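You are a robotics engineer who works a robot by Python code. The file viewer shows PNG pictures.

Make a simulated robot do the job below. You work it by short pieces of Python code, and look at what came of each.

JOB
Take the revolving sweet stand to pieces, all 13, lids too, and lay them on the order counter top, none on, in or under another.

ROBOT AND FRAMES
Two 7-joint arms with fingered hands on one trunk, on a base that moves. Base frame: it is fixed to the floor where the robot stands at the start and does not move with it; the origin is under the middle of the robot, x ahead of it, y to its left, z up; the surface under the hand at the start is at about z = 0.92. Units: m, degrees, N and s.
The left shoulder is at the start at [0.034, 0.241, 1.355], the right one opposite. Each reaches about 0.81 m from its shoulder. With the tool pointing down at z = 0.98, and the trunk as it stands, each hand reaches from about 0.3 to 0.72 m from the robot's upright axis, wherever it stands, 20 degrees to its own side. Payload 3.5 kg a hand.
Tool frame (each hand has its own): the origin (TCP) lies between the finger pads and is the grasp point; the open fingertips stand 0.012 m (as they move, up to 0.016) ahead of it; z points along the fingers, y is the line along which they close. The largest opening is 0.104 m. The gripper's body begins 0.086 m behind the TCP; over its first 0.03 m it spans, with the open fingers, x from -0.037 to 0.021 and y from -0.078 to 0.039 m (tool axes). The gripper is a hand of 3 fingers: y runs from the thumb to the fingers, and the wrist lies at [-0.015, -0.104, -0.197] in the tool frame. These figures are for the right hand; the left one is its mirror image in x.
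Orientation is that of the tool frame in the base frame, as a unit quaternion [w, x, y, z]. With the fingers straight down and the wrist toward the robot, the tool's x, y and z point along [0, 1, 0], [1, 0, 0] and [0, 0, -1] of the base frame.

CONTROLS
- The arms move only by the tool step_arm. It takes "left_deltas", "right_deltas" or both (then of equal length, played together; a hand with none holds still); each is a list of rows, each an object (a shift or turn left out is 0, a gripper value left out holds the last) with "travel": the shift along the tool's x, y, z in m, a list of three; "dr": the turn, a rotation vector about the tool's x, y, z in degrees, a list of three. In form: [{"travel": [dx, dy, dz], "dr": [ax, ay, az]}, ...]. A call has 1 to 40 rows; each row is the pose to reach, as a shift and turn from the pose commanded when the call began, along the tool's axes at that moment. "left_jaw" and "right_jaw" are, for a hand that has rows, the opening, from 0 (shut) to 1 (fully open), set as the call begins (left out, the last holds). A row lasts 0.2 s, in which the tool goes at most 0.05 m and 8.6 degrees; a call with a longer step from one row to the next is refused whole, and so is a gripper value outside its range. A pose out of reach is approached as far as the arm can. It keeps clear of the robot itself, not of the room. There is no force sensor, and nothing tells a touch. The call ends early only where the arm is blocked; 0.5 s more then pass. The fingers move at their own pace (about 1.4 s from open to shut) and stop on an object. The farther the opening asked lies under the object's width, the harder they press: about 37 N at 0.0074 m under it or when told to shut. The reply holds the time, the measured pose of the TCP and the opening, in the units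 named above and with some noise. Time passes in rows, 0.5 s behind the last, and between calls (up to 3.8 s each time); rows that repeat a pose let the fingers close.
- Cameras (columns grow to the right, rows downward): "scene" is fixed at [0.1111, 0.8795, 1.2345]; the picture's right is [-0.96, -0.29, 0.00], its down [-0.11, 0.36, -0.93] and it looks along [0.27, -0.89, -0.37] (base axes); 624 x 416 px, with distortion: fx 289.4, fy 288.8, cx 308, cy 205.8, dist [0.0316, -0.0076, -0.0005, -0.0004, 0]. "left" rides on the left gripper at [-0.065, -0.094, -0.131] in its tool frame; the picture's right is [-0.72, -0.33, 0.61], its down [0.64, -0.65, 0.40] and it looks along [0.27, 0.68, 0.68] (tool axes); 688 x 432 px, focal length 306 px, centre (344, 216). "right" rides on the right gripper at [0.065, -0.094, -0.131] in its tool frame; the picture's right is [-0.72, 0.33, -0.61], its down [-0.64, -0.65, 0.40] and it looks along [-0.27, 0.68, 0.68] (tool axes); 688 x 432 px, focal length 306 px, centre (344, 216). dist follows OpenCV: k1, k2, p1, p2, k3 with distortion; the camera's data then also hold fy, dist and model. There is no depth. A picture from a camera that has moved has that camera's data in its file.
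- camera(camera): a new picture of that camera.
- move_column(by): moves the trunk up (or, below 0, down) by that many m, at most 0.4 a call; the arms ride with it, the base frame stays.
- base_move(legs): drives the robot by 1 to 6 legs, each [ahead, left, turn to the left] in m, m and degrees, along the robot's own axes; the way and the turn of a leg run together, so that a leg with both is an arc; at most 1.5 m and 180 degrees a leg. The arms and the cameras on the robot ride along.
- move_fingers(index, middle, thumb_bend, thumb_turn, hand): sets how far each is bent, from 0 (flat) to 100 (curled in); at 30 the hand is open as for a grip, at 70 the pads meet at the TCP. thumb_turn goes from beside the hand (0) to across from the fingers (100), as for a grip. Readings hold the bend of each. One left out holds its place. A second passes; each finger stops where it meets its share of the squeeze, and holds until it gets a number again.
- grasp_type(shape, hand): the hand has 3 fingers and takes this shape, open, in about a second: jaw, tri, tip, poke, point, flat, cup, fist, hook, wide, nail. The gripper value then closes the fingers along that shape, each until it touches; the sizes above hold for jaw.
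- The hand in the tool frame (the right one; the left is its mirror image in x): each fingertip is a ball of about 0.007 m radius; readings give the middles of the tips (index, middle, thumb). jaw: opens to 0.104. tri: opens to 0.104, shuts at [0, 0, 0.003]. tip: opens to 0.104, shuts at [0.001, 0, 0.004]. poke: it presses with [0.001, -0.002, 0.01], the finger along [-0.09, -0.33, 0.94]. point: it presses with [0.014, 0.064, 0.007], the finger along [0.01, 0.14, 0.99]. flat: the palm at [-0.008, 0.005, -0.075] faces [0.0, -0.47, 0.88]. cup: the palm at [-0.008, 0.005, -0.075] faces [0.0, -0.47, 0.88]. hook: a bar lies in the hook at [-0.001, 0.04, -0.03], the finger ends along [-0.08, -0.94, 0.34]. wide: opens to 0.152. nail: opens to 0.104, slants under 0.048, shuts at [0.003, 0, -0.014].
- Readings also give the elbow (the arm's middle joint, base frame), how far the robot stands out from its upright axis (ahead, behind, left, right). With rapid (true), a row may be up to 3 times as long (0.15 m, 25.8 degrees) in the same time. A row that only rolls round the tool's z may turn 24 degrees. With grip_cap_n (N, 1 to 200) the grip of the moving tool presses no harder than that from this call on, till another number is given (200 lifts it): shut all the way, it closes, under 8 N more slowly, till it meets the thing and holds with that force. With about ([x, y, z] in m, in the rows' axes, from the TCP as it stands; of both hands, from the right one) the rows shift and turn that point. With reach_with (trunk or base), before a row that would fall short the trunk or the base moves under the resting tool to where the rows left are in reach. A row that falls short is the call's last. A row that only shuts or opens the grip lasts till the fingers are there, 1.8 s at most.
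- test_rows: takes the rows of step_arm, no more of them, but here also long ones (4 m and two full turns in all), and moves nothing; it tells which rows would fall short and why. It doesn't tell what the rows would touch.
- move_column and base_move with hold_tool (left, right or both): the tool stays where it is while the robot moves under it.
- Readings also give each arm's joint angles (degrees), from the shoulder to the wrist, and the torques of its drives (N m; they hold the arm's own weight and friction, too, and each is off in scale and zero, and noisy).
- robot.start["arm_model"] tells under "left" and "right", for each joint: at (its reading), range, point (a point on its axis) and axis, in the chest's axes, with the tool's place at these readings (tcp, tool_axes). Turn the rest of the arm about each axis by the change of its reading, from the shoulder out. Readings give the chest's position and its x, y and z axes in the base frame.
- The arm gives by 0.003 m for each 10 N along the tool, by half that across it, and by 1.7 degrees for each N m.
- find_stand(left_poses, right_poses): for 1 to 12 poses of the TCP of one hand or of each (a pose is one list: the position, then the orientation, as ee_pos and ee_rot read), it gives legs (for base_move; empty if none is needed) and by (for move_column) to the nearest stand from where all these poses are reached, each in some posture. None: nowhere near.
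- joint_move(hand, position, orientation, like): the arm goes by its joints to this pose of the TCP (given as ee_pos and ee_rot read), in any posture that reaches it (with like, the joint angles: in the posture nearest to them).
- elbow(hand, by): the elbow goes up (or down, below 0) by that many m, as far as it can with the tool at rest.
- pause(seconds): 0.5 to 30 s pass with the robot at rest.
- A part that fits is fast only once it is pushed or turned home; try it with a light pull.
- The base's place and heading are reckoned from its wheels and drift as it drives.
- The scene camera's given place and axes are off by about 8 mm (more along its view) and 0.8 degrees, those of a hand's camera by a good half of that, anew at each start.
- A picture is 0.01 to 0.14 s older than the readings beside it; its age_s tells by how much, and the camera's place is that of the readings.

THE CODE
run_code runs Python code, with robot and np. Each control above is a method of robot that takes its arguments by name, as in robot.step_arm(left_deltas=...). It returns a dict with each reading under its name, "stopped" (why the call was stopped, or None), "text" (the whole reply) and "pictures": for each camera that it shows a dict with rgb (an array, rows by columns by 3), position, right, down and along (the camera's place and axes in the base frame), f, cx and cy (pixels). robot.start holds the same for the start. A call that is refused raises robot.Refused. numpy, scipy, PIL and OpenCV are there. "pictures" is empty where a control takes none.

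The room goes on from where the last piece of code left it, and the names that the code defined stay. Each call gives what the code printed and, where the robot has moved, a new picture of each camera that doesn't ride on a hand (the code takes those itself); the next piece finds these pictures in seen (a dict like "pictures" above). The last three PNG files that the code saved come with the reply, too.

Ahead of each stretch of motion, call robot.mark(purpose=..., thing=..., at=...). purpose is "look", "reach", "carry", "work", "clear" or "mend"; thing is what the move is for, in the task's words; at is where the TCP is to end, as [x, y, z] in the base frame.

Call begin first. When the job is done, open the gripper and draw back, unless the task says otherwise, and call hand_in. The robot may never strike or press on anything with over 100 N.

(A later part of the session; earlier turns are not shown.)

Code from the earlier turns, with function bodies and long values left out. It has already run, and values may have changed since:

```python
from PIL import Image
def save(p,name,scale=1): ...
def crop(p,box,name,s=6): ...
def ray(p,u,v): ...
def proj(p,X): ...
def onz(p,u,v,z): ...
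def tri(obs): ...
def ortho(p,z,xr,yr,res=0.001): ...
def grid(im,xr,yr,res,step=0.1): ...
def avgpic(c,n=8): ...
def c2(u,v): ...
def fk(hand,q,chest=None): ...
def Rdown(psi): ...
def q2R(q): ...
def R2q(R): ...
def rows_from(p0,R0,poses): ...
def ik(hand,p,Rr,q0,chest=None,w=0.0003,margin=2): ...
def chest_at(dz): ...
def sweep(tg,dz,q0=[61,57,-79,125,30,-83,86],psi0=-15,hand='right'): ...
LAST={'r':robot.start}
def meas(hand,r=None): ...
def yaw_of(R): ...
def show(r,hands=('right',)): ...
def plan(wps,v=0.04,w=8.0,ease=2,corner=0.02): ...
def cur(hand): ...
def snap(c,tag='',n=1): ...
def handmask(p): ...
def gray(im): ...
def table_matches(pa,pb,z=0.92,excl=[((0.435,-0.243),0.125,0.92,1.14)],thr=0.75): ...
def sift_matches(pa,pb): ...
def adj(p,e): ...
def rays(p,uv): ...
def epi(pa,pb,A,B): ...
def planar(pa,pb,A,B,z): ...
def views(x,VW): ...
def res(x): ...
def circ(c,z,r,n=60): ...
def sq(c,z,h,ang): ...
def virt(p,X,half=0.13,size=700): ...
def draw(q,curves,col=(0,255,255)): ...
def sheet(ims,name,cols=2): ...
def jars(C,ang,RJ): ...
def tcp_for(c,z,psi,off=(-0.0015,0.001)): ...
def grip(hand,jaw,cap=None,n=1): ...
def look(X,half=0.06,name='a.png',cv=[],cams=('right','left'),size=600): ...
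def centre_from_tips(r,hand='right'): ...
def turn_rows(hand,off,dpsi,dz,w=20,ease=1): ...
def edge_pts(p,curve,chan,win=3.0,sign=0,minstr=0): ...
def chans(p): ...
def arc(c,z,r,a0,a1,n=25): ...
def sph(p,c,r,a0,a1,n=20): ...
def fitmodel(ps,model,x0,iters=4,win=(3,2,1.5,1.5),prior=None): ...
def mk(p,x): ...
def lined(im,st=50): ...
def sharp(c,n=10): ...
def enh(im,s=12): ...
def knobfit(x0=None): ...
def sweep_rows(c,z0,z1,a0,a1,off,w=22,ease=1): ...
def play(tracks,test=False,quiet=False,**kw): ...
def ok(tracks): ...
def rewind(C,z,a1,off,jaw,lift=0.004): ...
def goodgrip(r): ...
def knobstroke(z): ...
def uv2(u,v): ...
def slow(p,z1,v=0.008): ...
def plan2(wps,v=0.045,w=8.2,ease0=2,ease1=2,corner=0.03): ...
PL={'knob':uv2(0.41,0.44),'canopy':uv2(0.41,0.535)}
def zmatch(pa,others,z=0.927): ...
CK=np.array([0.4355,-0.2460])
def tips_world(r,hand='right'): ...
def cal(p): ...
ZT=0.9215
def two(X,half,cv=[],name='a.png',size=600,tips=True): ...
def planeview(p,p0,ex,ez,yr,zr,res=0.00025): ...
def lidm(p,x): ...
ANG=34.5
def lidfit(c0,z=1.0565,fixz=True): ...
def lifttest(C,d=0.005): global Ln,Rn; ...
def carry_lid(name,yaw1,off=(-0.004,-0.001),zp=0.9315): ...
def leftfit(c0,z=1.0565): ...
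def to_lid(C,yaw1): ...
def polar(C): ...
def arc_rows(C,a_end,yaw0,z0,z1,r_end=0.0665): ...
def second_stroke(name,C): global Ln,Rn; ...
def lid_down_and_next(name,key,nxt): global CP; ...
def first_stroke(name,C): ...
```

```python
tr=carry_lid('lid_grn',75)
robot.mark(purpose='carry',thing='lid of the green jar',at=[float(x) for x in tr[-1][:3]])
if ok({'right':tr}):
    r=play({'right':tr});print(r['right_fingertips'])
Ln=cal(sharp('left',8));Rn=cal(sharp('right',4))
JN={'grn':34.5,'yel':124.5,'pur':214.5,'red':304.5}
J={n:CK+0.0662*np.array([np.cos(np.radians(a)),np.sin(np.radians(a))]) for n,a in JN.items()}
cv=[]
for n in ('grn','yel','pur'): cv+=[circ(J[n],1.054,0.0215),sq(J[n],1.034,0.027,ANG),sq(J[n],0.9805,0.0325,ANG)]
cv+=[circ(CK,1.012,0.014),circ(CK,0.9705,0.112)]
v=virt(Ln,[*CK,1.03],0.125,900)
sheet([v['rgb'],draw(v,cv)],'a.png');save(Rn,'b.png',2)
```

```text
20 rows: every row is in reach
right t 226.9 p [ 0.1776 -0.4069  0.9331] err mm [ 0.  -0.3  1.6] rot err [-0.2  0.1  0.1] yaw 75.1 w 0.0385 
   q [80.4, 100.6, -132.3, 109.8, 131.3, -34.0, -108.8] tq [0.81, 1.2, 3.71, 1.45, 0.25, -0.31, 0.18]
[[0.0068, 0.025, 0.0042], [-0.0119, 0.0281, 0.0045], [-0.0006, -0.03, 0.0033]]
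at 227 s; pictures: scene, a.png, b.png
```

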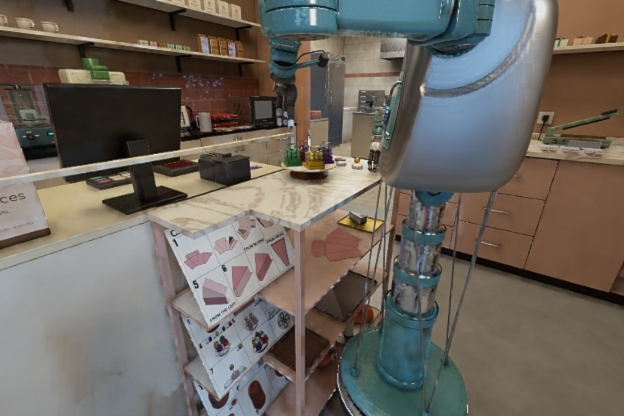

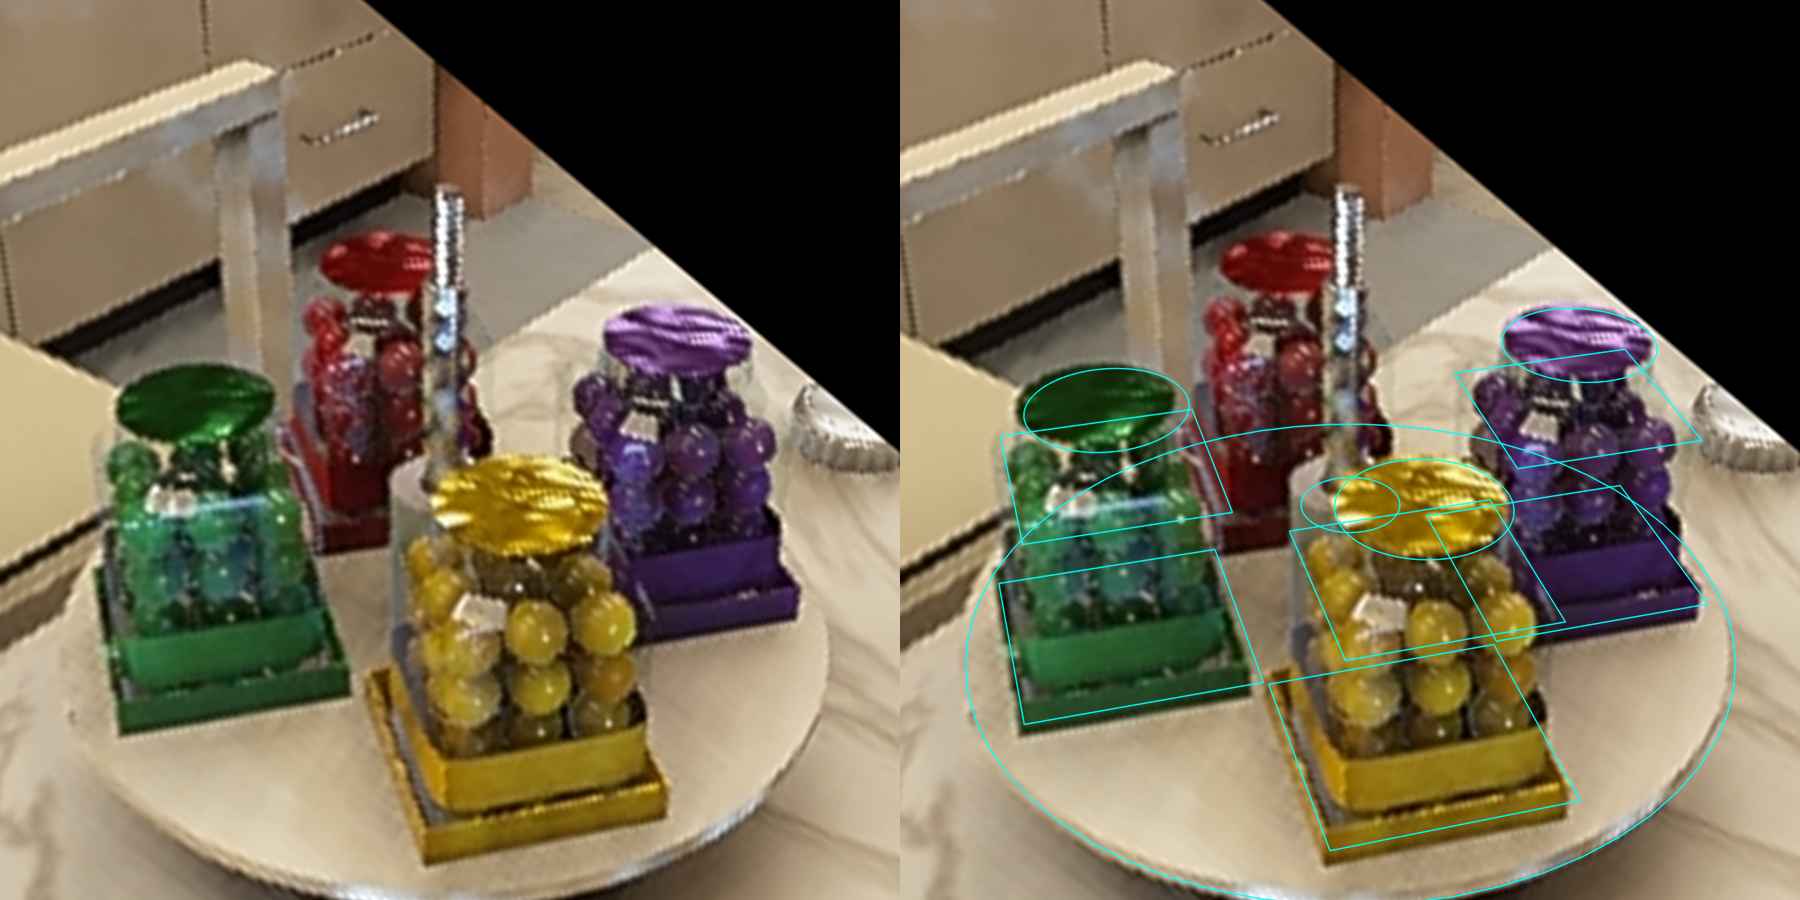

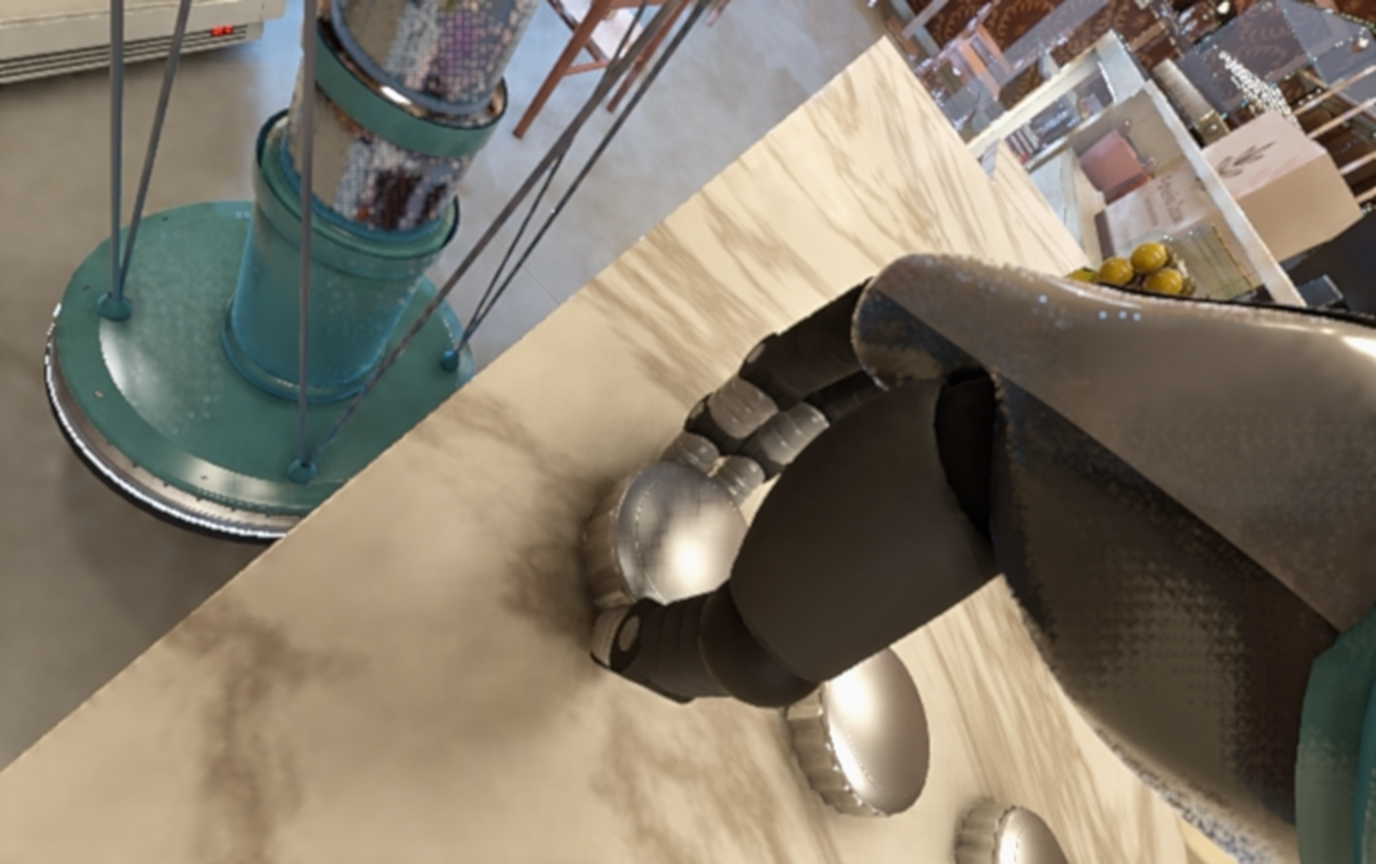

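```python
CK=np.array([0.4362,-0.2460])
J={n:CK+0.0662*np.array([np.cos(np.radians(a)),np.sin(np.radians(a))]) for n,a in JN.items()}
def hand_spheres(yt,hand='right'):
    s=[]
    for x0,xs in ((0.006,(0.007,0.008,0.008)),(-0.011,(-0.014,-0.016,-0.018))):
        s+=[(x0,yt,0.004,.008),(xs[0],yt+0.012,-0.010,.009),(xs[1],yt*0.6+0.030,-0.033,.010),(xs[1],yt*0.3+0.031,-0.053,.010),(xs[2],0.033,-0.072,.012)]
    s+=[(0,-yt,0.002,.010),(0,-yt-0.006,-0.018,.010),(0,-yt*0.6-0.017,-0.045,.014),(0,-0.03,-0.075,.02),(-0.005,0.015,-0.088,.022),(-0.008,-0.02,-0.107,.028),(-0.01,-0.055,-0.135,.035),(-0.015,-0.104,-0.197,.055),(0.065,-0.094,-0.135,.03)]
    s=np.array(s)
    if hand=='left': s[:,0]*=-1
    return s
def d_box(P,c,h,ang,z0,z1):
    a=np.radians(ang);d=P[:,:2]-c;q=np.stack([d@[np.cos(a),np.sin(a)],d@[-np.sin(a),np.cos(a)],P[:,2]-(z0+z1)/2],1)
    e=np.abs(q)-[h[0],h[1],(z1-z0)/2];return np.linalg.norm(np.maximum(e,0),axis=1)+np.minimum(e.max(1),0)
def d_cyl(P,c,r,z0,z1):
    e=np.stack([np.linalg.norm(P[:,:2]-c,axis=1)-r,np.abs(P[:,2]-(z0+z1)/2)-(z1-z0)/2],1);return np.linalg.norm(np.maximum(e,0),axis=1)+np.minimum(e.max(1),0)
OB={'post':lambda P:d_cyl(P,CK,0.006,0.95,1.108),'hub':lambda P:d_cyl(P,CK,0.014,0.97,1.016),'plate':lambda P:d_cyl(P,CK,0.112,0.964,0.9705),
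    'screen':lambda P:d_box(P,uv2(-0.6,0.652),(0.014,0.80),-20,0.9,1.08)}
def add_jar(n,c,ang,z0): OB['jar_'+n]=lambda P:np.minimum(d_box(P,c,(0.0275,0.0275),ang,z0,z0+0.065),d_cyl(P,c,0.021,z0,z0+0.084))
def add_cyl(n,c,r,h): OB[n]=lambda P:d_cyl(P,c,r,ZT,ZT+h)
for n in J: add_jar(n,J[n],ANG,0.9705)
for n in ('lid_yel','lid_pur','lid_red','lid_grn'): add_cyl(n,PL[n],0.025,0.016)
add_cyl('knob',PL['knob'],0.014,0.025);add_cyl('canopy',PL['canopy'],0.028,0.015)
ZJ=1.025
jarpts=np.array([(x,y,z,0.002) for z in (0.0525,0.02,-0.008) for x,y in [(a-0.002,b) for a in (-.025,0,.025) for b in (-.025,0,.025)]])
def clearance(tr,sph_,skip=(),start=None):
    tr=np.array(tr if start is None else np.vstack([start,tr]));t=np.linspace(0,len(tr)-1,len(tr)*5);D=np.stack([np.interp(t,np.arange(len(tr)),tr[:,j]) for j in range(4)],1)
    out={}
    for k,x in enumerate(D):
        P=x[:3]+sph_[:,:3]@Rdown(x[3]).T
        for n,f in OB.items():
            if n in skip: continue
            d=(f(P)-sph_[:,3]);i=d.argmin()
            if d[i]<out.get(n,(9,))[0]: out[n]=(d[i],t[k],i)
    print('  clear mm:',{n:(int(round(v[0]*1000)),round(float(v[1]),1),int(v[2])) for n,v in sorted(out.items(),key=lambda a:a[1][0]) if v[0]<0.02})
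    return min(v[0] for v in out.values())
offJ=(-0.002,0.0)
PL.update({'red':uv2(0.243,0.48),'grn':uv2(0.243,0.568),'pur':uv2(0.243,0.392),'yel':uv2(0.243,0.305)})
PICKY={'red':34.5,'grn':124.5,'pur':124.5,'yel':34.5};PLY={'red':-20,'grn':70,'pur':70,'yel':70}
def pol(r,a): return CK+r*np.array([np.cos(np.radians(a)),np.sin(np.radians(a))])
VIA={'red':[(pol(0.095,-68),1.062,22),(pol(0.15,-103),1.05,-8)],
     'grn':[(pol(0.078,15),1.065,112),(pol(0.085,-25),1.07,90),(pol(0.125,-62),1.065,76),(pol(0.17,-80),1.045,71)],
     'pur':[(pol(0.11,218),1.06,108),(pol(0.175,218),1.045,84)],
     'yel':[(pol(0.09,135),1.065,36),(pol(0.13,170),1.068,46),(pol(0.22,197),1.05,62)]}
ZP=ZT+(ZJ-0.9705)
def jar_carry(n,g,off=offJ):
    d=tcp_for(PL[n],ZP+0.016,PLY[n],off)
    head=np.array([[g[0],g[1],g[2]+0.006,g[3]],[g[0],g[1],g[2]+0.018,g[3]]])
    wp=[head[-1],[g[0],g[1],g[2]+0.03,g[3]]]+[[*c,z,y] for c,z,y in VIA[n]]+[[d[0],d[1],d[2]+0.025,d[3]],d]
    tr=plan2(wp,v=0.036,ease0=1,ease1=1,corner=0.02)
    return np.vstack([head,tr,slow(d,ZP-0.0005,0.006)])
def jar_reach(c,n,C,ztop=1.085):
    g=tcp_for(C,ZJ,PICKY[n],offJ);y0=c[3];y1=g[3]
    zc=max(c[2]+0.06,1.03)
    mid=0.5*(np.array(c[:2])+g[:2])
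    wp=[c,[c[0],c[1],zc,y0+(y1-y0)*0.05],[*mid,1.135,y0+(y1-y0)*0.6],[g[0],g[1],1.125,y1],[g[0],g[1],ztop,y1]]
    return plan2(wp,ease0=1,ease1=1)
OB0=dict(OB);c=cur('right')
for n in ('red','grn','pur','yel'):
    g=tcp_for(J[n],ZJ,PICKY[n],offJ)
    a=jar_reach(c,n,J[n]);print(n,'reach',len(a));clearance(np.vstack([a,g]),hand_spheres(0.043),skip=('lid_grn',) if n=='red' else (),start=c)
    b=jar_carry(n,g);print(n,'carry',len(b));OB.pop('jar_'+n);clearance(b[1:],np.vstack([hand_spheres(0.034),jarpts]))
    add_jar(n,PL[n],-20,ZT);c=b[-1]
OB=OB0
```

```text
red reach 12
  clear mm: {'jar_red': (5, 12.8, 10)}
red carry 14
  clear mm: {'jar_pur': (17, 0.0, 25), 'jar_grn': (17, 0.0, 27), 'plate': (18, 0.0, 19)}
grn reach 20
  clear mm: {'jar_red': (5, 0.6, 10), 'jar_grn': (6, 20.8, 10), 'post': (13, 11.4, 0)}
grn carry 16
  clear mm: {'plate': (16, 14.0, 1), 'jar_yel': (17, 0.0, 27)}
pur reach 10
  clear mm: {'jar_grn': (5, 0.6, 10), 'jar_pur': (5, 10.8, 10), 'plate': (10, 0.0, 1), 'jar_yel': (18, 11.0, 6)}
pur carry 14
  clear mm: {'jar_red': (10, 4.9, 19), 'jar_yel': (17, 0.0, 21), 'plate': (18, 0.0, 19)}
yel reach 9
  clear mm: {'jar_pur': (5, 0.6, 10), 'jar_yel': (6, 9.8, 10)}
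yel carry 15
  clear mm: {'jar_pur': (17, 7.3, 20), 'plate': (18, 0.0, 19)}
at 227 s; pictures: none, as the robot has not moved
```

```python
VIA['pur']=[(pol(0.11,212),1.068,110),(pol(0.178,213),1.06,84)]
def release_rows(dz=0.008):
    c=cur('right');return np.array([c,c,[c[0],c[1],c[2]+dz,c[3]]])
def go_jar(prev,n,C,name):
    rel=release_rows();g=tcp_for(C,ZJ,PICKY[n],offJ)
    a=jar_reach(list(rel[-1]),n,C,ztop=1.06);a=np.vstack([a,[[g[0],g[1],1.04,g[3]],g]])
    if clearance(a,hand_spheres(0.043),skip=('lid_grn',))<0.003 or not ok({'right':np.vstack([rel,a])}): return
    robot.mark(purpose='clear',thing=prev,at=[float(x) for x in a[0][:3]])
    r=play({'right':np.vstack([rel,a[:1]])},right_jaw=0.72,quiet=True)
    robot.mark(purpose='reach',thing=name+' jar',at=[float(x) for x in g[:3]])
    r=play({'right':a[1:]});print(r['right_fingertips'])
    two([*C,1.02],0.08,[circ(C,1.054,0.021),sq(C,0.9805,0.0325,ANG)])
go_jar('lid of the green jar','red',J['red'],'red')
```

```text
clear mm: {'jar_red': (5, 12.2, 10)}
17 rows: every row is in reach
right t 232.2 p [ 0.4728 -0.2998  1.0238] err mm [ 0.2 -0.9 -1.2] rot err [0.  0.  0.2] yaw 34.7 w 0.0763 
   q [67.1, 66.9, -85.6, 101.7, 74.6, -37.0, 2.7] tq [8.35, 1.71, 6.16, 1.59, -0.02, 0.72, 0.19]
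[[0.0058, 0.0442, 0.0042], [-0.0111, 0.0444, 0.005], [0.0002, -0.0449, 0.0025]]
at 232 s; pictures: scene, a.png
```

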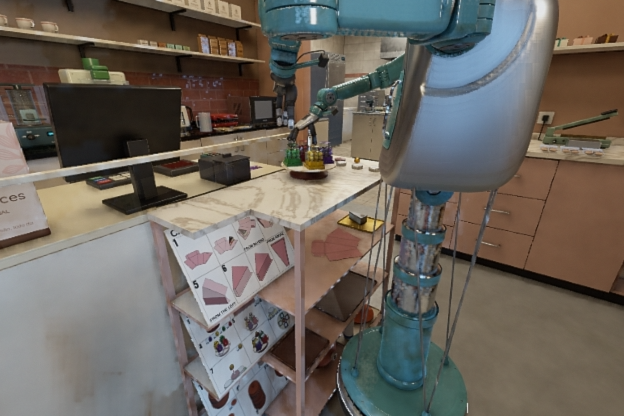

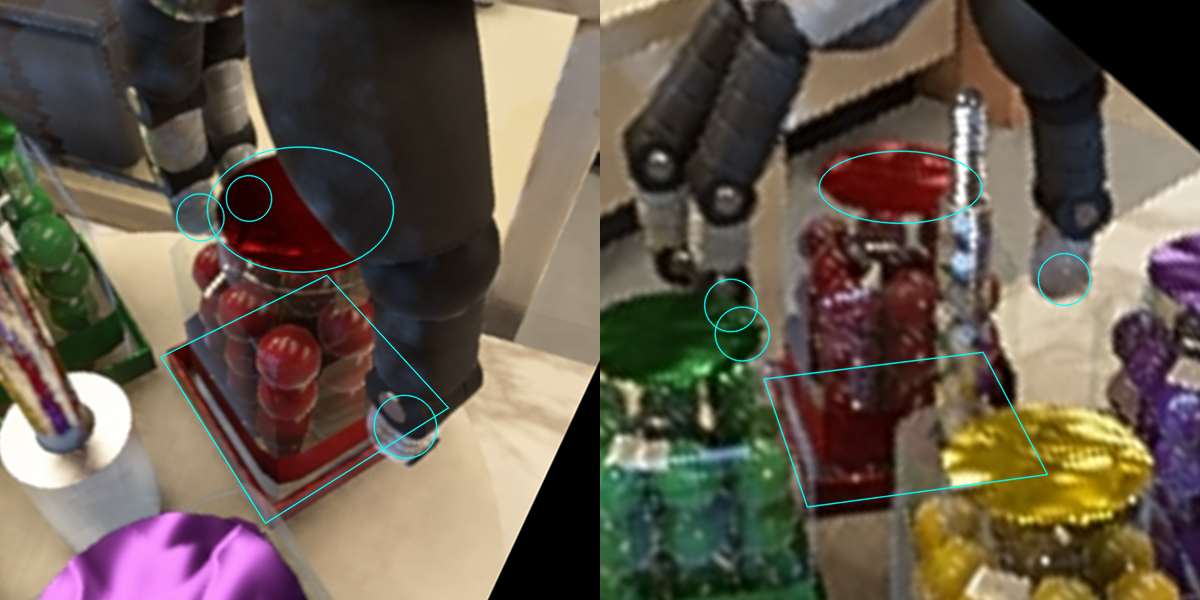

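```python
def move_jar(n,name):
    robot.mark(purpose='carry',thing=name+' jar',at=[*map(float,PL[n]),ZP])
    r=grip('right',0.0,18,n=2)
    if not 0.045<r['right_width']<0.06: print('odd width');return
    g=cur('right');t=np.array(r['right_fingertips']);oy=(t[:2,1].mean()+t[2,1])/2
    b=jar_carry(n,g,(offJ[0],oy));f=OB.pop('jar_'+n)
    if clearance(b[1:],np.vstack([hand_spheres(0.034),jarpts]))<0.005 or not ok({'right':b}): OB['jar_'+n]=f;return
    r=play({'right':b[:2]});print(r['right_fingertips'])
    Ln=cal(sharp('left',3));im=virt(Ln,[*CK,1.02],0.125,600)['rgb']
    if r['stopped'] or abs(r['right_ee_pos'][2]-b[1][2])>0.003:
        sheet([im],'a.png',1);return
    r=play({'right':b[2:]});print(r['right_fingertips'])
    add_jar(n,PL[n],-20,ZT)
    Rn=cal(sharp('right',3));Ln=cal(sharp('left',3))
    cv=[sq(c,0.9805,0.0325,ANG) for c in J.values()]
    sheet([im,draw(virt(Rn,[*PL[n],0.96],0.08,600),[sq(PL[n],ZT,0.0275,-20)]),draw(virt(Ln,[*CK,1.02],0.125,600),cv)],'a.png',3)
move_jar('red','red')
```

```text
right t 233.9 p [ 0.4721 -0.3002  1.0247] err mm [-0.5 -1.3 -0.3] rot err [-0.1  0.1  0.2] yaw 34.7 w 0.0499 
   q [67.1, 66.9, -85.6, 101.8, 74.5, -37.1, 2.9] tq [7.94, 1.9, 6.23, 1.23, 0.06, 0.98, 0.12]
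   tips [[0.0061, 0.0299, 0.0046], [-0.011, 0.0303, 0.0042], [-0.0002, -0.035, 0.0032]] [52.0, 52.0, 49.0, 100.0]
  clear mm: {'jar_pur': (17, 0.0, 25), 'jar_grn': (17, 0.0, 27), 'plate': (18, 0.0, 19)}
14 rows: every row is in reach
right t 234.8 p [ 0.4731 -0.3003  1.0422] err mm [ 0.5 -1.4 -0.8] rot err [-0.1  0.1  0.2] yaw 34.7 w 0.0475 
   q [68.6, 67.8, -84.4, 103.4, 75.5, -39.5, 3.0] tq [8.78, 1.56, 6.98, 1.55, 0.05, 1.18, 0.24]
[[0.0061, 0.0299, 0.0046], [-0.011, 0.0303, 0.0042], [-0.0002, -0.035, 0.0032]]
right t 237.6 p [ 0.371  -0.392   0.9759] err mm [ 0.1 -0.5  0.4] rot err [ 0.1 -0.1  0.1] yaw -19.9 w 0.0473 
   q [50.1, 80.9, -87.0, 122.6, 18.5, -55.5, 91.5] tq [5.14, 3.76, 5.18, 1.94, -1.0, 0.28, 0.22]
[[0.0061, 0.0299, 0.0046], [-0.011, 0.0303, 0.0042], [-0.0002, -0.035, 0.0032]]
at 238 s; pictures: scene, a.png
```

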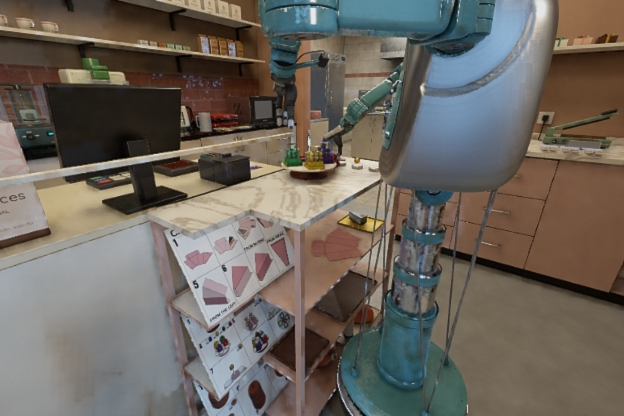

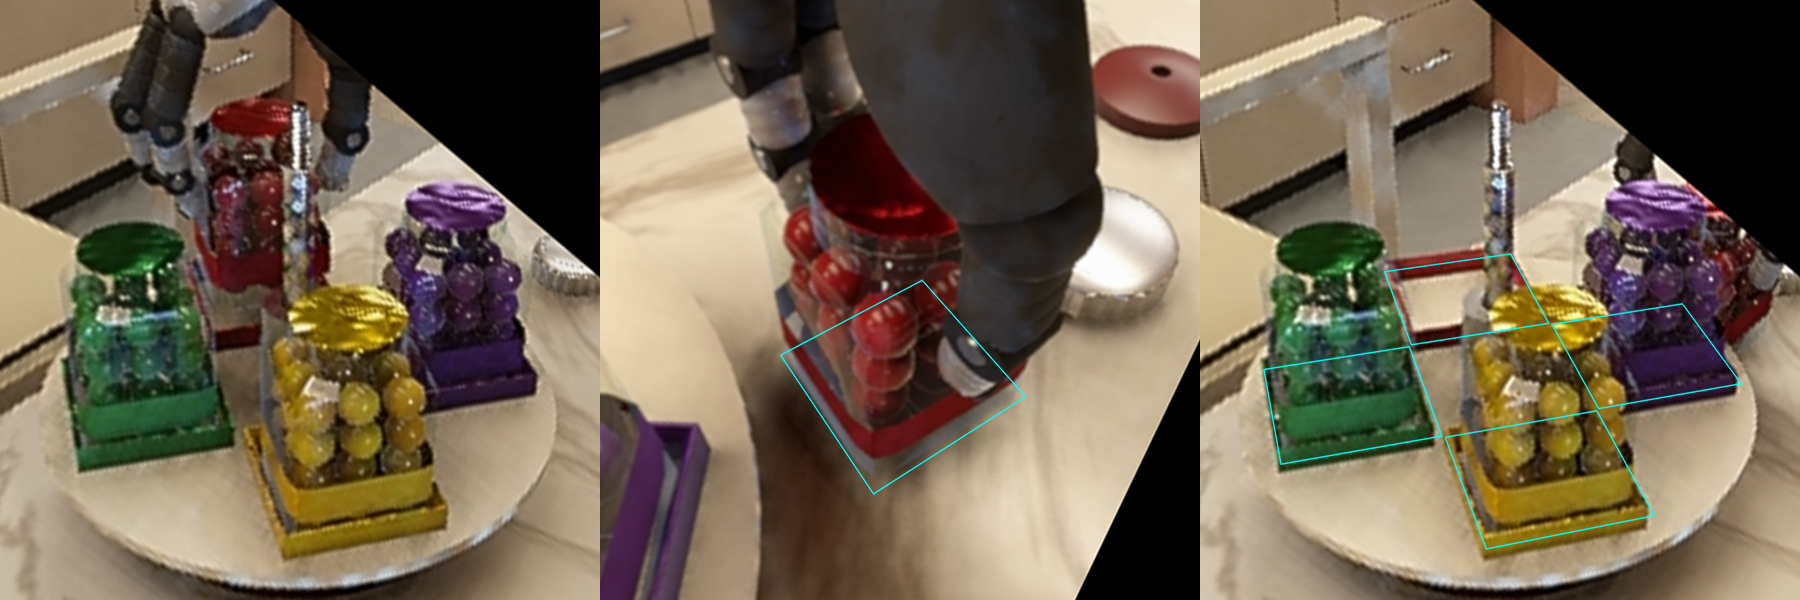

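```python
c=cur('right')
r=play({'right':[[c[0],c[1],c[2]-0.002,c[3]]]})
Rn=cal(sharp('right',3));sheet([draw(virt(Rn,[*PL['red'],0.95],0.06,700),[sq(PL['red'],ZT,0.0275,-20)])],'a.png',1)
```

```text
right t 238.0 p [ 0.3727 -0.3913  0.974 ] err mm [1.8 0.2 0.5] rot err [-0.1 -0.1  0.4] yaw -19.6 w 0.0472 
   q [49.9, 80.6, -87.1, 122.3, 18.1, -55.3, 91.8] tq [4.63, 3.36, 5.07, 1.53, -0.83, 0.19, 0.19]
at 238 s; pictures: scene, a.png
```

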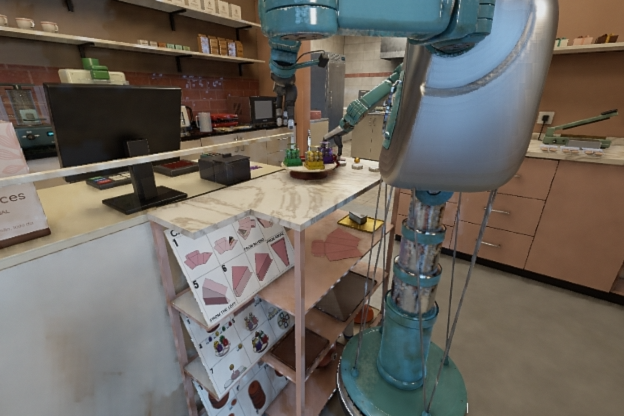

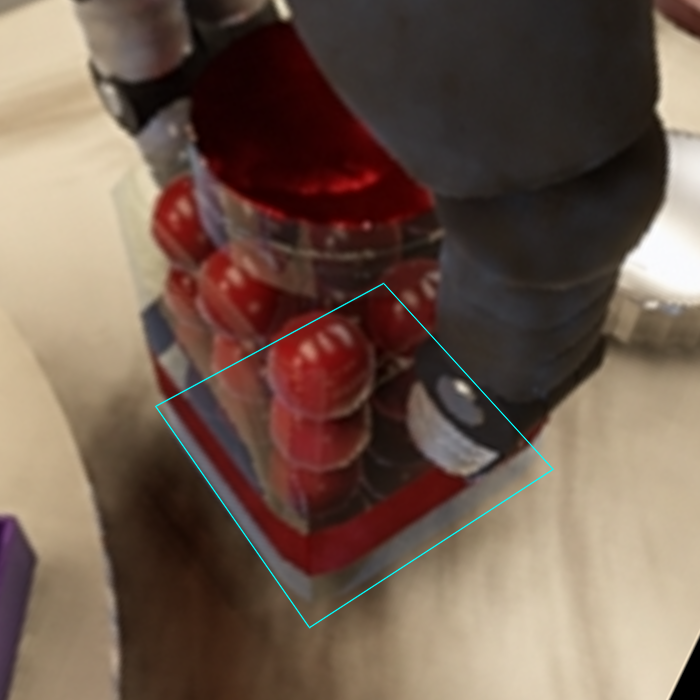

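```python
ZP=0.974
go_jar('red jar','grn',pol(0.067,34.5),'green')
```

```text
clear mm: {'jar_grn': (6, 21.2, 10), 'jar_red': (9, 0.0, 10), 'post': (13, 10.4, 0)}
26 rows: every row is in reach
right t 245.1 p [ 0.4891 -0.2102  1.0243] err mm [-0.7 -1.  -0.7] rot err [-0.2  0.2  0.1] yaw 124.6 w 0.0755 
   q [72.1, 28.7, -77.9, 50.7, 110.8, -90.6, -105.9] tq [12.67, 0.15, 4.48, 1.69, 0.68, -0.12, 0.18]
[[0.0058, 0.0455, 0.0042], [-0.0114, 0.0432, 0.0046], [-0.0002, -0.0463, 0.0026]]
at 245 s; pictures: scene, a.png
```

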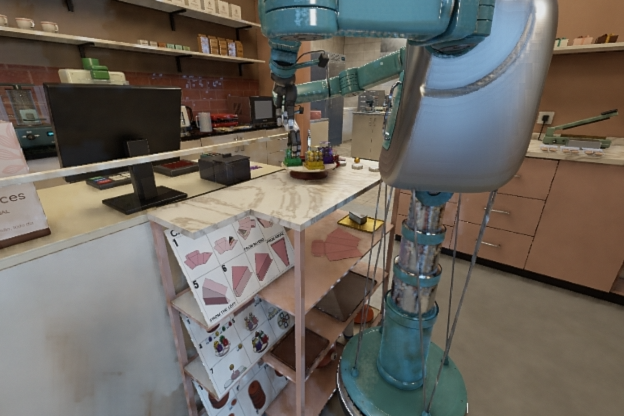

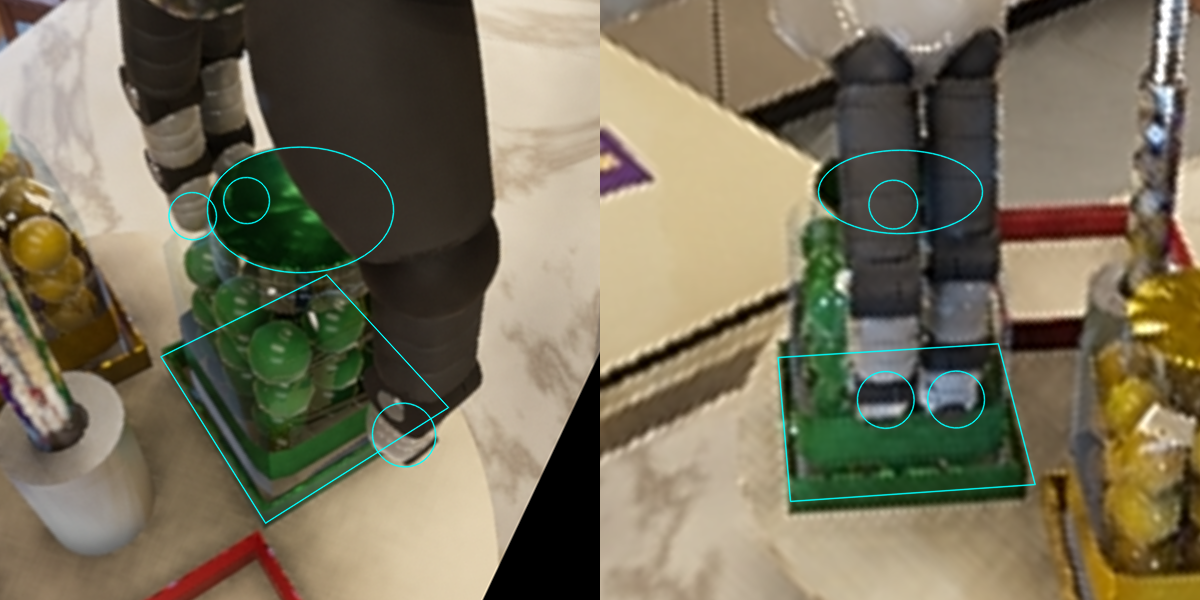

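```python
move_jar('grn','green')
```

```text
right t 246.8 p [ 0.4889 -0.2103  1.0245] err mm [-0.9 -1.1 -0.5] rot err [-0.3  0.   0.1] yaw 124.6 w 0.0495 
   q [72.1, 28.8, -77.9, 51.0, 110.7, -90.5, -105.8] tq [12.66, -0.4, 4.6, 1.27, 0.86, -0.19, 0.13]
   tips [[0.0056, 0.0308, 0.0039], [-0.0107, 0.0311, 0.0036], [-0.0003, -0.0344, 0.0031]] [51.0, 51.0, 51.0, 100.0]
  clear mm: {'plate': (14, 14.0, 1), 'jar_yel': (18, 0.0, 27)}
16 rows: every row is in reach
right t 247.7 p [ 0.4887 -0.2104  1.0424] err mm [-1.1 -1.2 -0.6] rot err [-0.3  0.   0.2] yaw 124.7 w 0.0482 
   q [74.7, 30.4, -79.9, 53.9, 113.2, -90.7, -103.7] tq [13.74, -0.34, 5.36, 1.1, 1.14, -0.41, 0.2]
[[0.0056, 0.0308, 0.0039], [-0.0107, 0.0311, 0.0036], [-0.0001, -0.0348, 0.0026]]
right t 250.8 p [ 0.4501 -0.4217  0.9741] err mm [ 0.8 -1.4  0.6] rot err [0.  0.  0.1] yaw 70.1 w 0.0481 
   q [55.7, 62.6, -72.7, 63.3, 122.3, -61.8, -87.8] tq [8.72, 3.84, 5.74, 0.67, 1.08, 0.07, 0.14]
[[0.0061, 0.0303, 0.0037], [-0.0107, 0.0311, 0.0036], [-0.0001, -0.0348, 0.0026]]
at 251 s; pictures: scene, a.png
```

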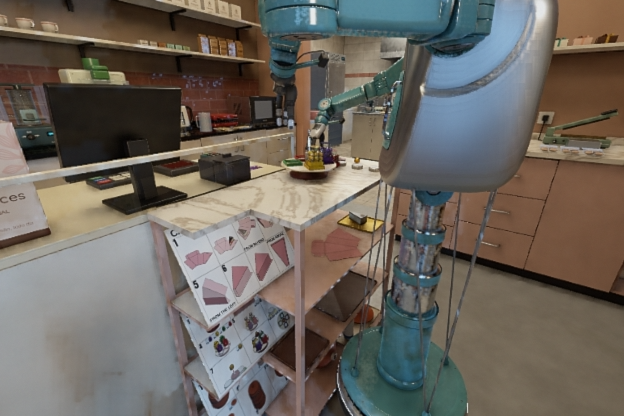

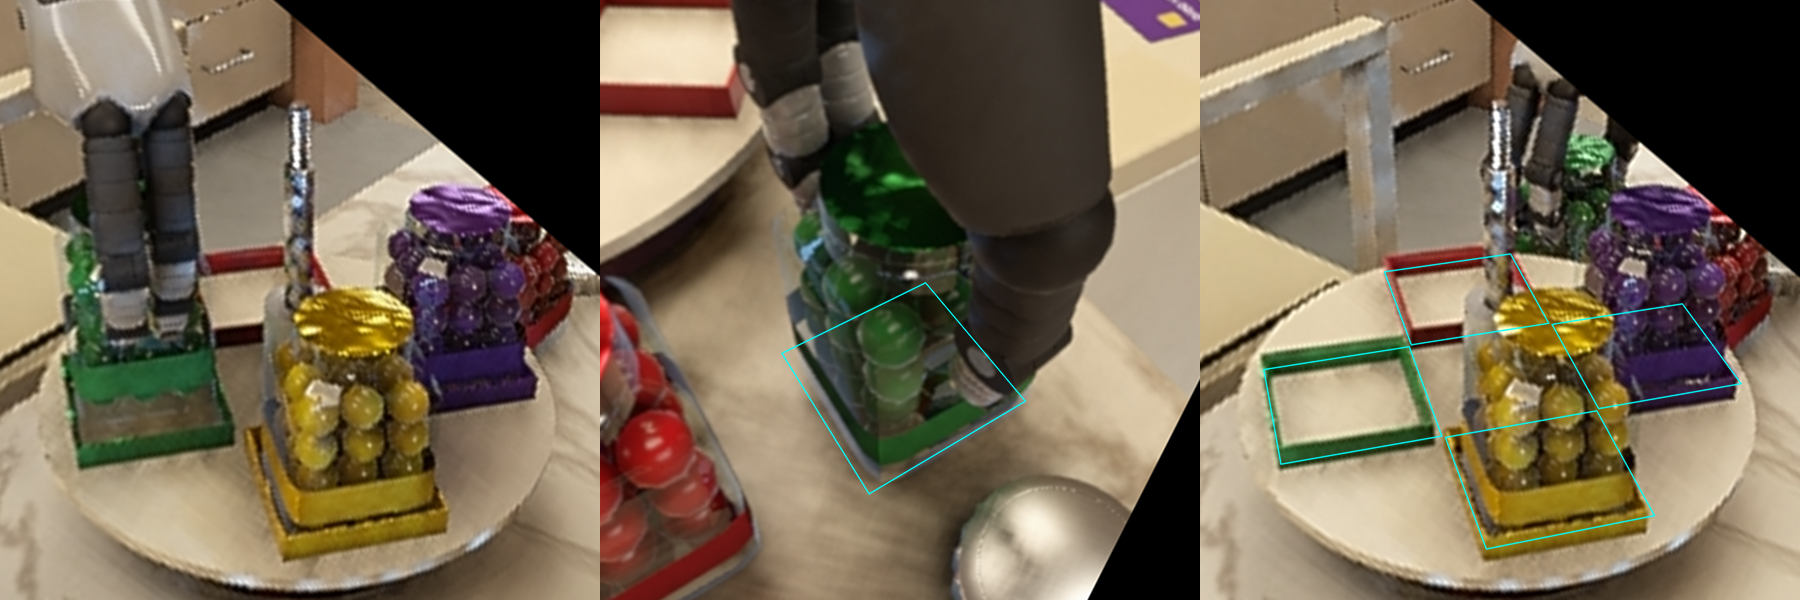

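```python
go_jar('green jar','pur',pol(0.0675,214.5),'purple')
```

```text
clear mm: {'jar_pur': (5, 10.3, 10), 'jar_grn': (10, 0.2, 10), 'jar_yel': (19, 11.0, 6)}
15 rows: every row is in reach
right t 255.5 p [ 0.3791 -0.286   1.0248] err mm [ 0.2 -0.6 -0.2] rot err [-0.   0.1 -0.1] yaw 124.4 w 0.0764 
   q [63.5, 56.8, -75.6, 87.9, 112.1, -84.2, -99.4] tq [9.48, 1.29, 5.54, 1.12, 0.81, -0.23, 0.11]
[[0.0053, 0.0441, 0.0043], [-0.0117, 0.0439, 0.0043], [0.0008, -0.0455, 0.0028]]
at 255 s; pictures: scene, a.png
```

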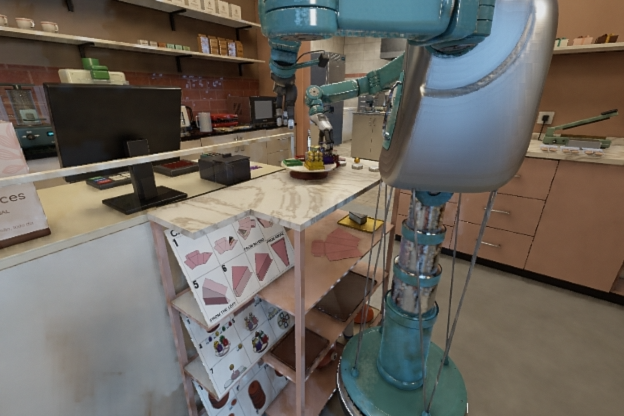

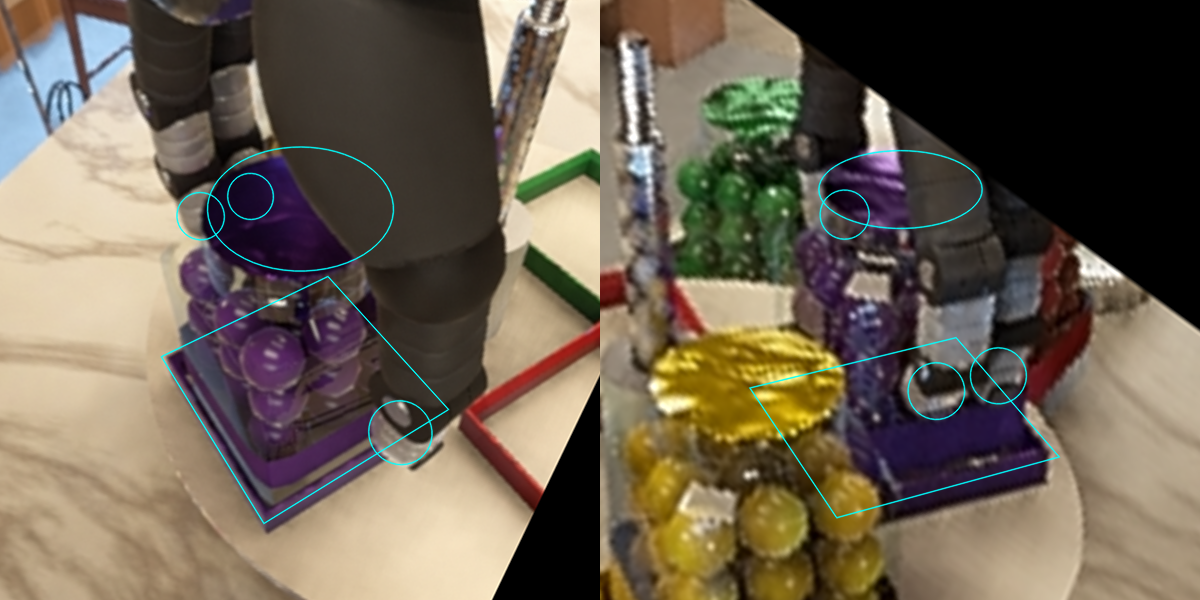

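```python
move_jar('pur','purple')
import shutil;shutil.copy('a.png','b.png')
r=LAST['r']
if not r['stopped'] and r['right_width']>0.044 and abs(r['right_ee_pos'][2]-ZP)<0.003:
    go_jar('purple jar','yel',pol(0.066,124.5),'yellow')
```

```text
right t 257.3 p [ 0.3793 -0.2862  1.0251] err mm [ 0.4 -0.8  0.1] rot err [-0.   0.1 -0.1] yaw 124.4 w 0.0498 
   q [63.5, 56.8, -75.6, 87.9, 112.1, -84.2, -99.3] tq [9.04, 1.46, 5.54, 1.3, 0.82, -0.21, 0.18]
   tips [[0.0061, 0.0313, 0.0041], [-0.0115, 0.0316, 0.0038], [-0.0004, -0.0346, 0.0023]] [51.0, 51.0, 51.0, 100.0]
  clear mm: {'plate': (18, 0.0, 19), 'jar_yel': (18, 0.0, 21)}
14 rows: every row is in reach
right t 258.2 p [ 0.3791 -0.2868  1.0425] err mm [ 0.2 -1.4 -0.5] rot err [-0.   0.1 -0.1] yaw 124.4 w 0.0487 
   q [66.0, 57.9, -76.6, 89.6, 113.5, -85.0, -98.0] tq [9.99, 1.84, 6.18, 1.54, 1.19, -0.34, 0.21]
[[0.0052, 0.0309, 0.0037], [-0.012, 0.0311, 0.0041], [-0.0004, -0.0346, 0.0023]]
right t 260.8 p [ 0.2833 -0.3614  0.9751] err mm [-0.6 -1.1  1.6] rot err [ 0.1 -0.1  0.2] yaw 70.2 w 0.0485 
   q [46.2, 89.8, -84.1, 111.8, 119.8, -33.6, -78.1] tq [2.9, 4.54, 4.18, 1.3, 0.66, -0.02, 0.16]
[[0.0052, 0.0309, 0.0037], [-0.012, 0.0311, 0.0041], [-0.0004, -0.0346, 0.0023]]
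  clear mm: {'jar_yel': (5, 9.3, 10), 'jar_pur': (9, 0.2, 10)}
14 rows: every row is in reach
right t 265.6 p [ 0.3972 -0.1888  1.0254] err mm [-0.5  1.2  0.4] rot err [-0.   0.2  0.2] yaw 34.7 w 0.075 
   q [53.2, 61.9, -74.4, 125.3, 44.2, -52.8, 35.1] tq [6.74, 2.08, 5.23, 2.58, -0.37, 0.82, 0.24]
[[0.0055, 0.0444, 0.0036], [-0.0111, 0.045, 0.0043], [0.0003, -0.0455, 0.0032]]
at 266 s; pictures: scene, b.png, a.png
```

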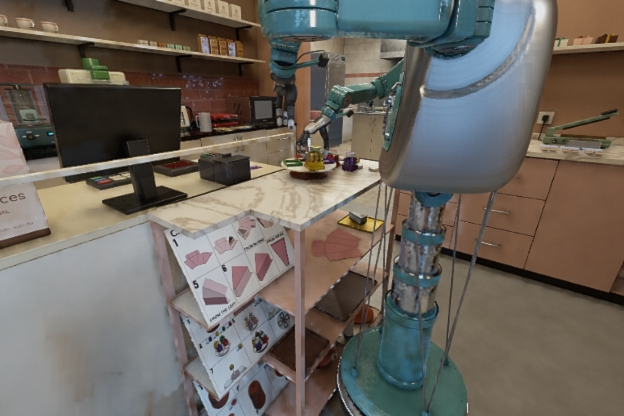

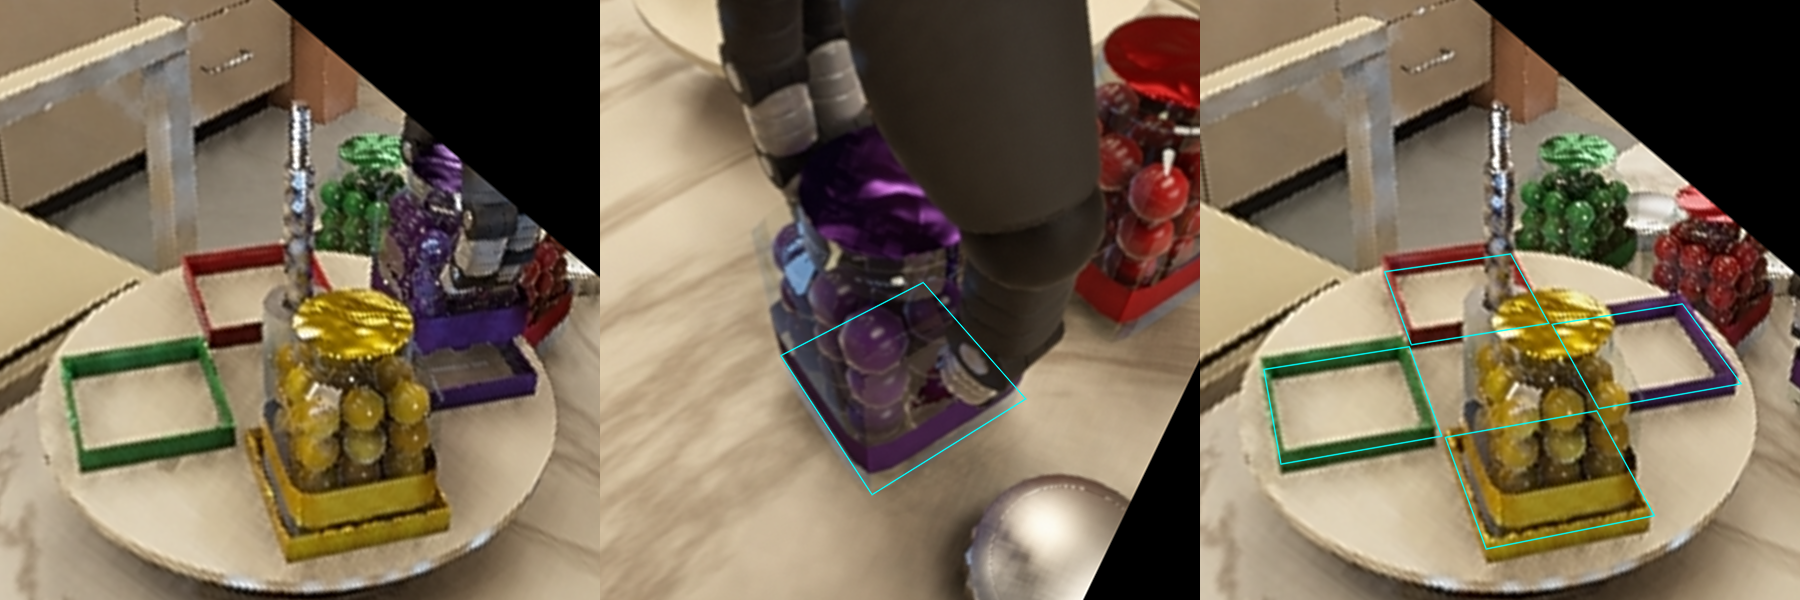

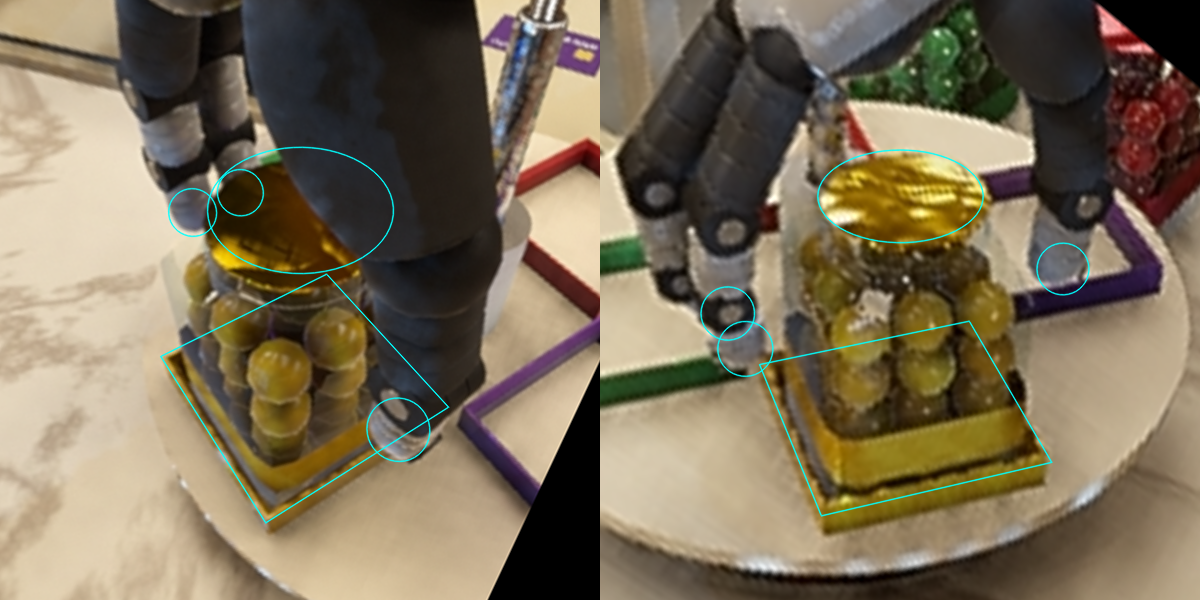

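```python
move_jar('yel','yellow')
Ln=cal(sharp('left',10));Image.fromarray(virt(Ln,[*CK,1.01],0.125,1200)['rgb']).save('b.png')
Sx=avgpic('scene',10);crop(Sx,(275,120,345,185),'c.png',15)
```

```text
right t 267.3 p [ 0.3971 -0.1892  1.0255] err mm [-0.6  0.8  0.5] rot err [-0.1  0.1  0.2] yaw 34.7 w 0.05 
   q [53.2, 61.9, -74.4, 125.3, 44.2, -52.8, 35.1] tq [7.05, 1.62, 5.72, 2.28, -0.36, 0.84, 0.18]
   tips [[0.0061, 0.0303, 0.0037], [-0.011, 0.031, 0.0046], [-0.0003, -0.035, 0.0033]] [52.0, 52.0, 51.0, 100.0]
  clear mm: {'jar_pur': (17, 7.3, 20), 'plate': (18, 0.0, 19)}
15 rows: every row is in reach
right t 268.3 p [ 0.3975 -0.1895  1.0445] err mm [-0.2  0.5  1.5] rot err [-0.1  0.1  0.2] yaw 34.7 w 0.0487 
   q [55.2, 62.5, -73.2, 126.9, 46.9, -55.0, 34.8] tq [8.27, 1.58, 6.22, 2.46, -0.28, 0.95, 0.12]
[[0.0061, 0.0303, 0.0037], [-0.0112, 0.0304, 0.0038], [-0.0003, -0.035, 0.0033]]
right t 271.3 p [ 0.2027 -0.3304  0.9754] err mm [ 0.3 -0.5  1.9] rot err [-0.1  0.1 -0.3] yaw 69.7 w 0.0486 
   q [41.8, 99.0, -91.2, 127.8, 111.2, -21.2, -74.0] tq [0.61, 4.14, 2.59, 0.95, -0.11, -0.06, 0.14]
[[0.0068, 0.0302, 0.0034], [-0.0117, 0.0294, 0.0036], [-0.0009, -0.0352, 0.0036]]
at 271 s; pictures: scene, a.png, b.png, c.png
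```

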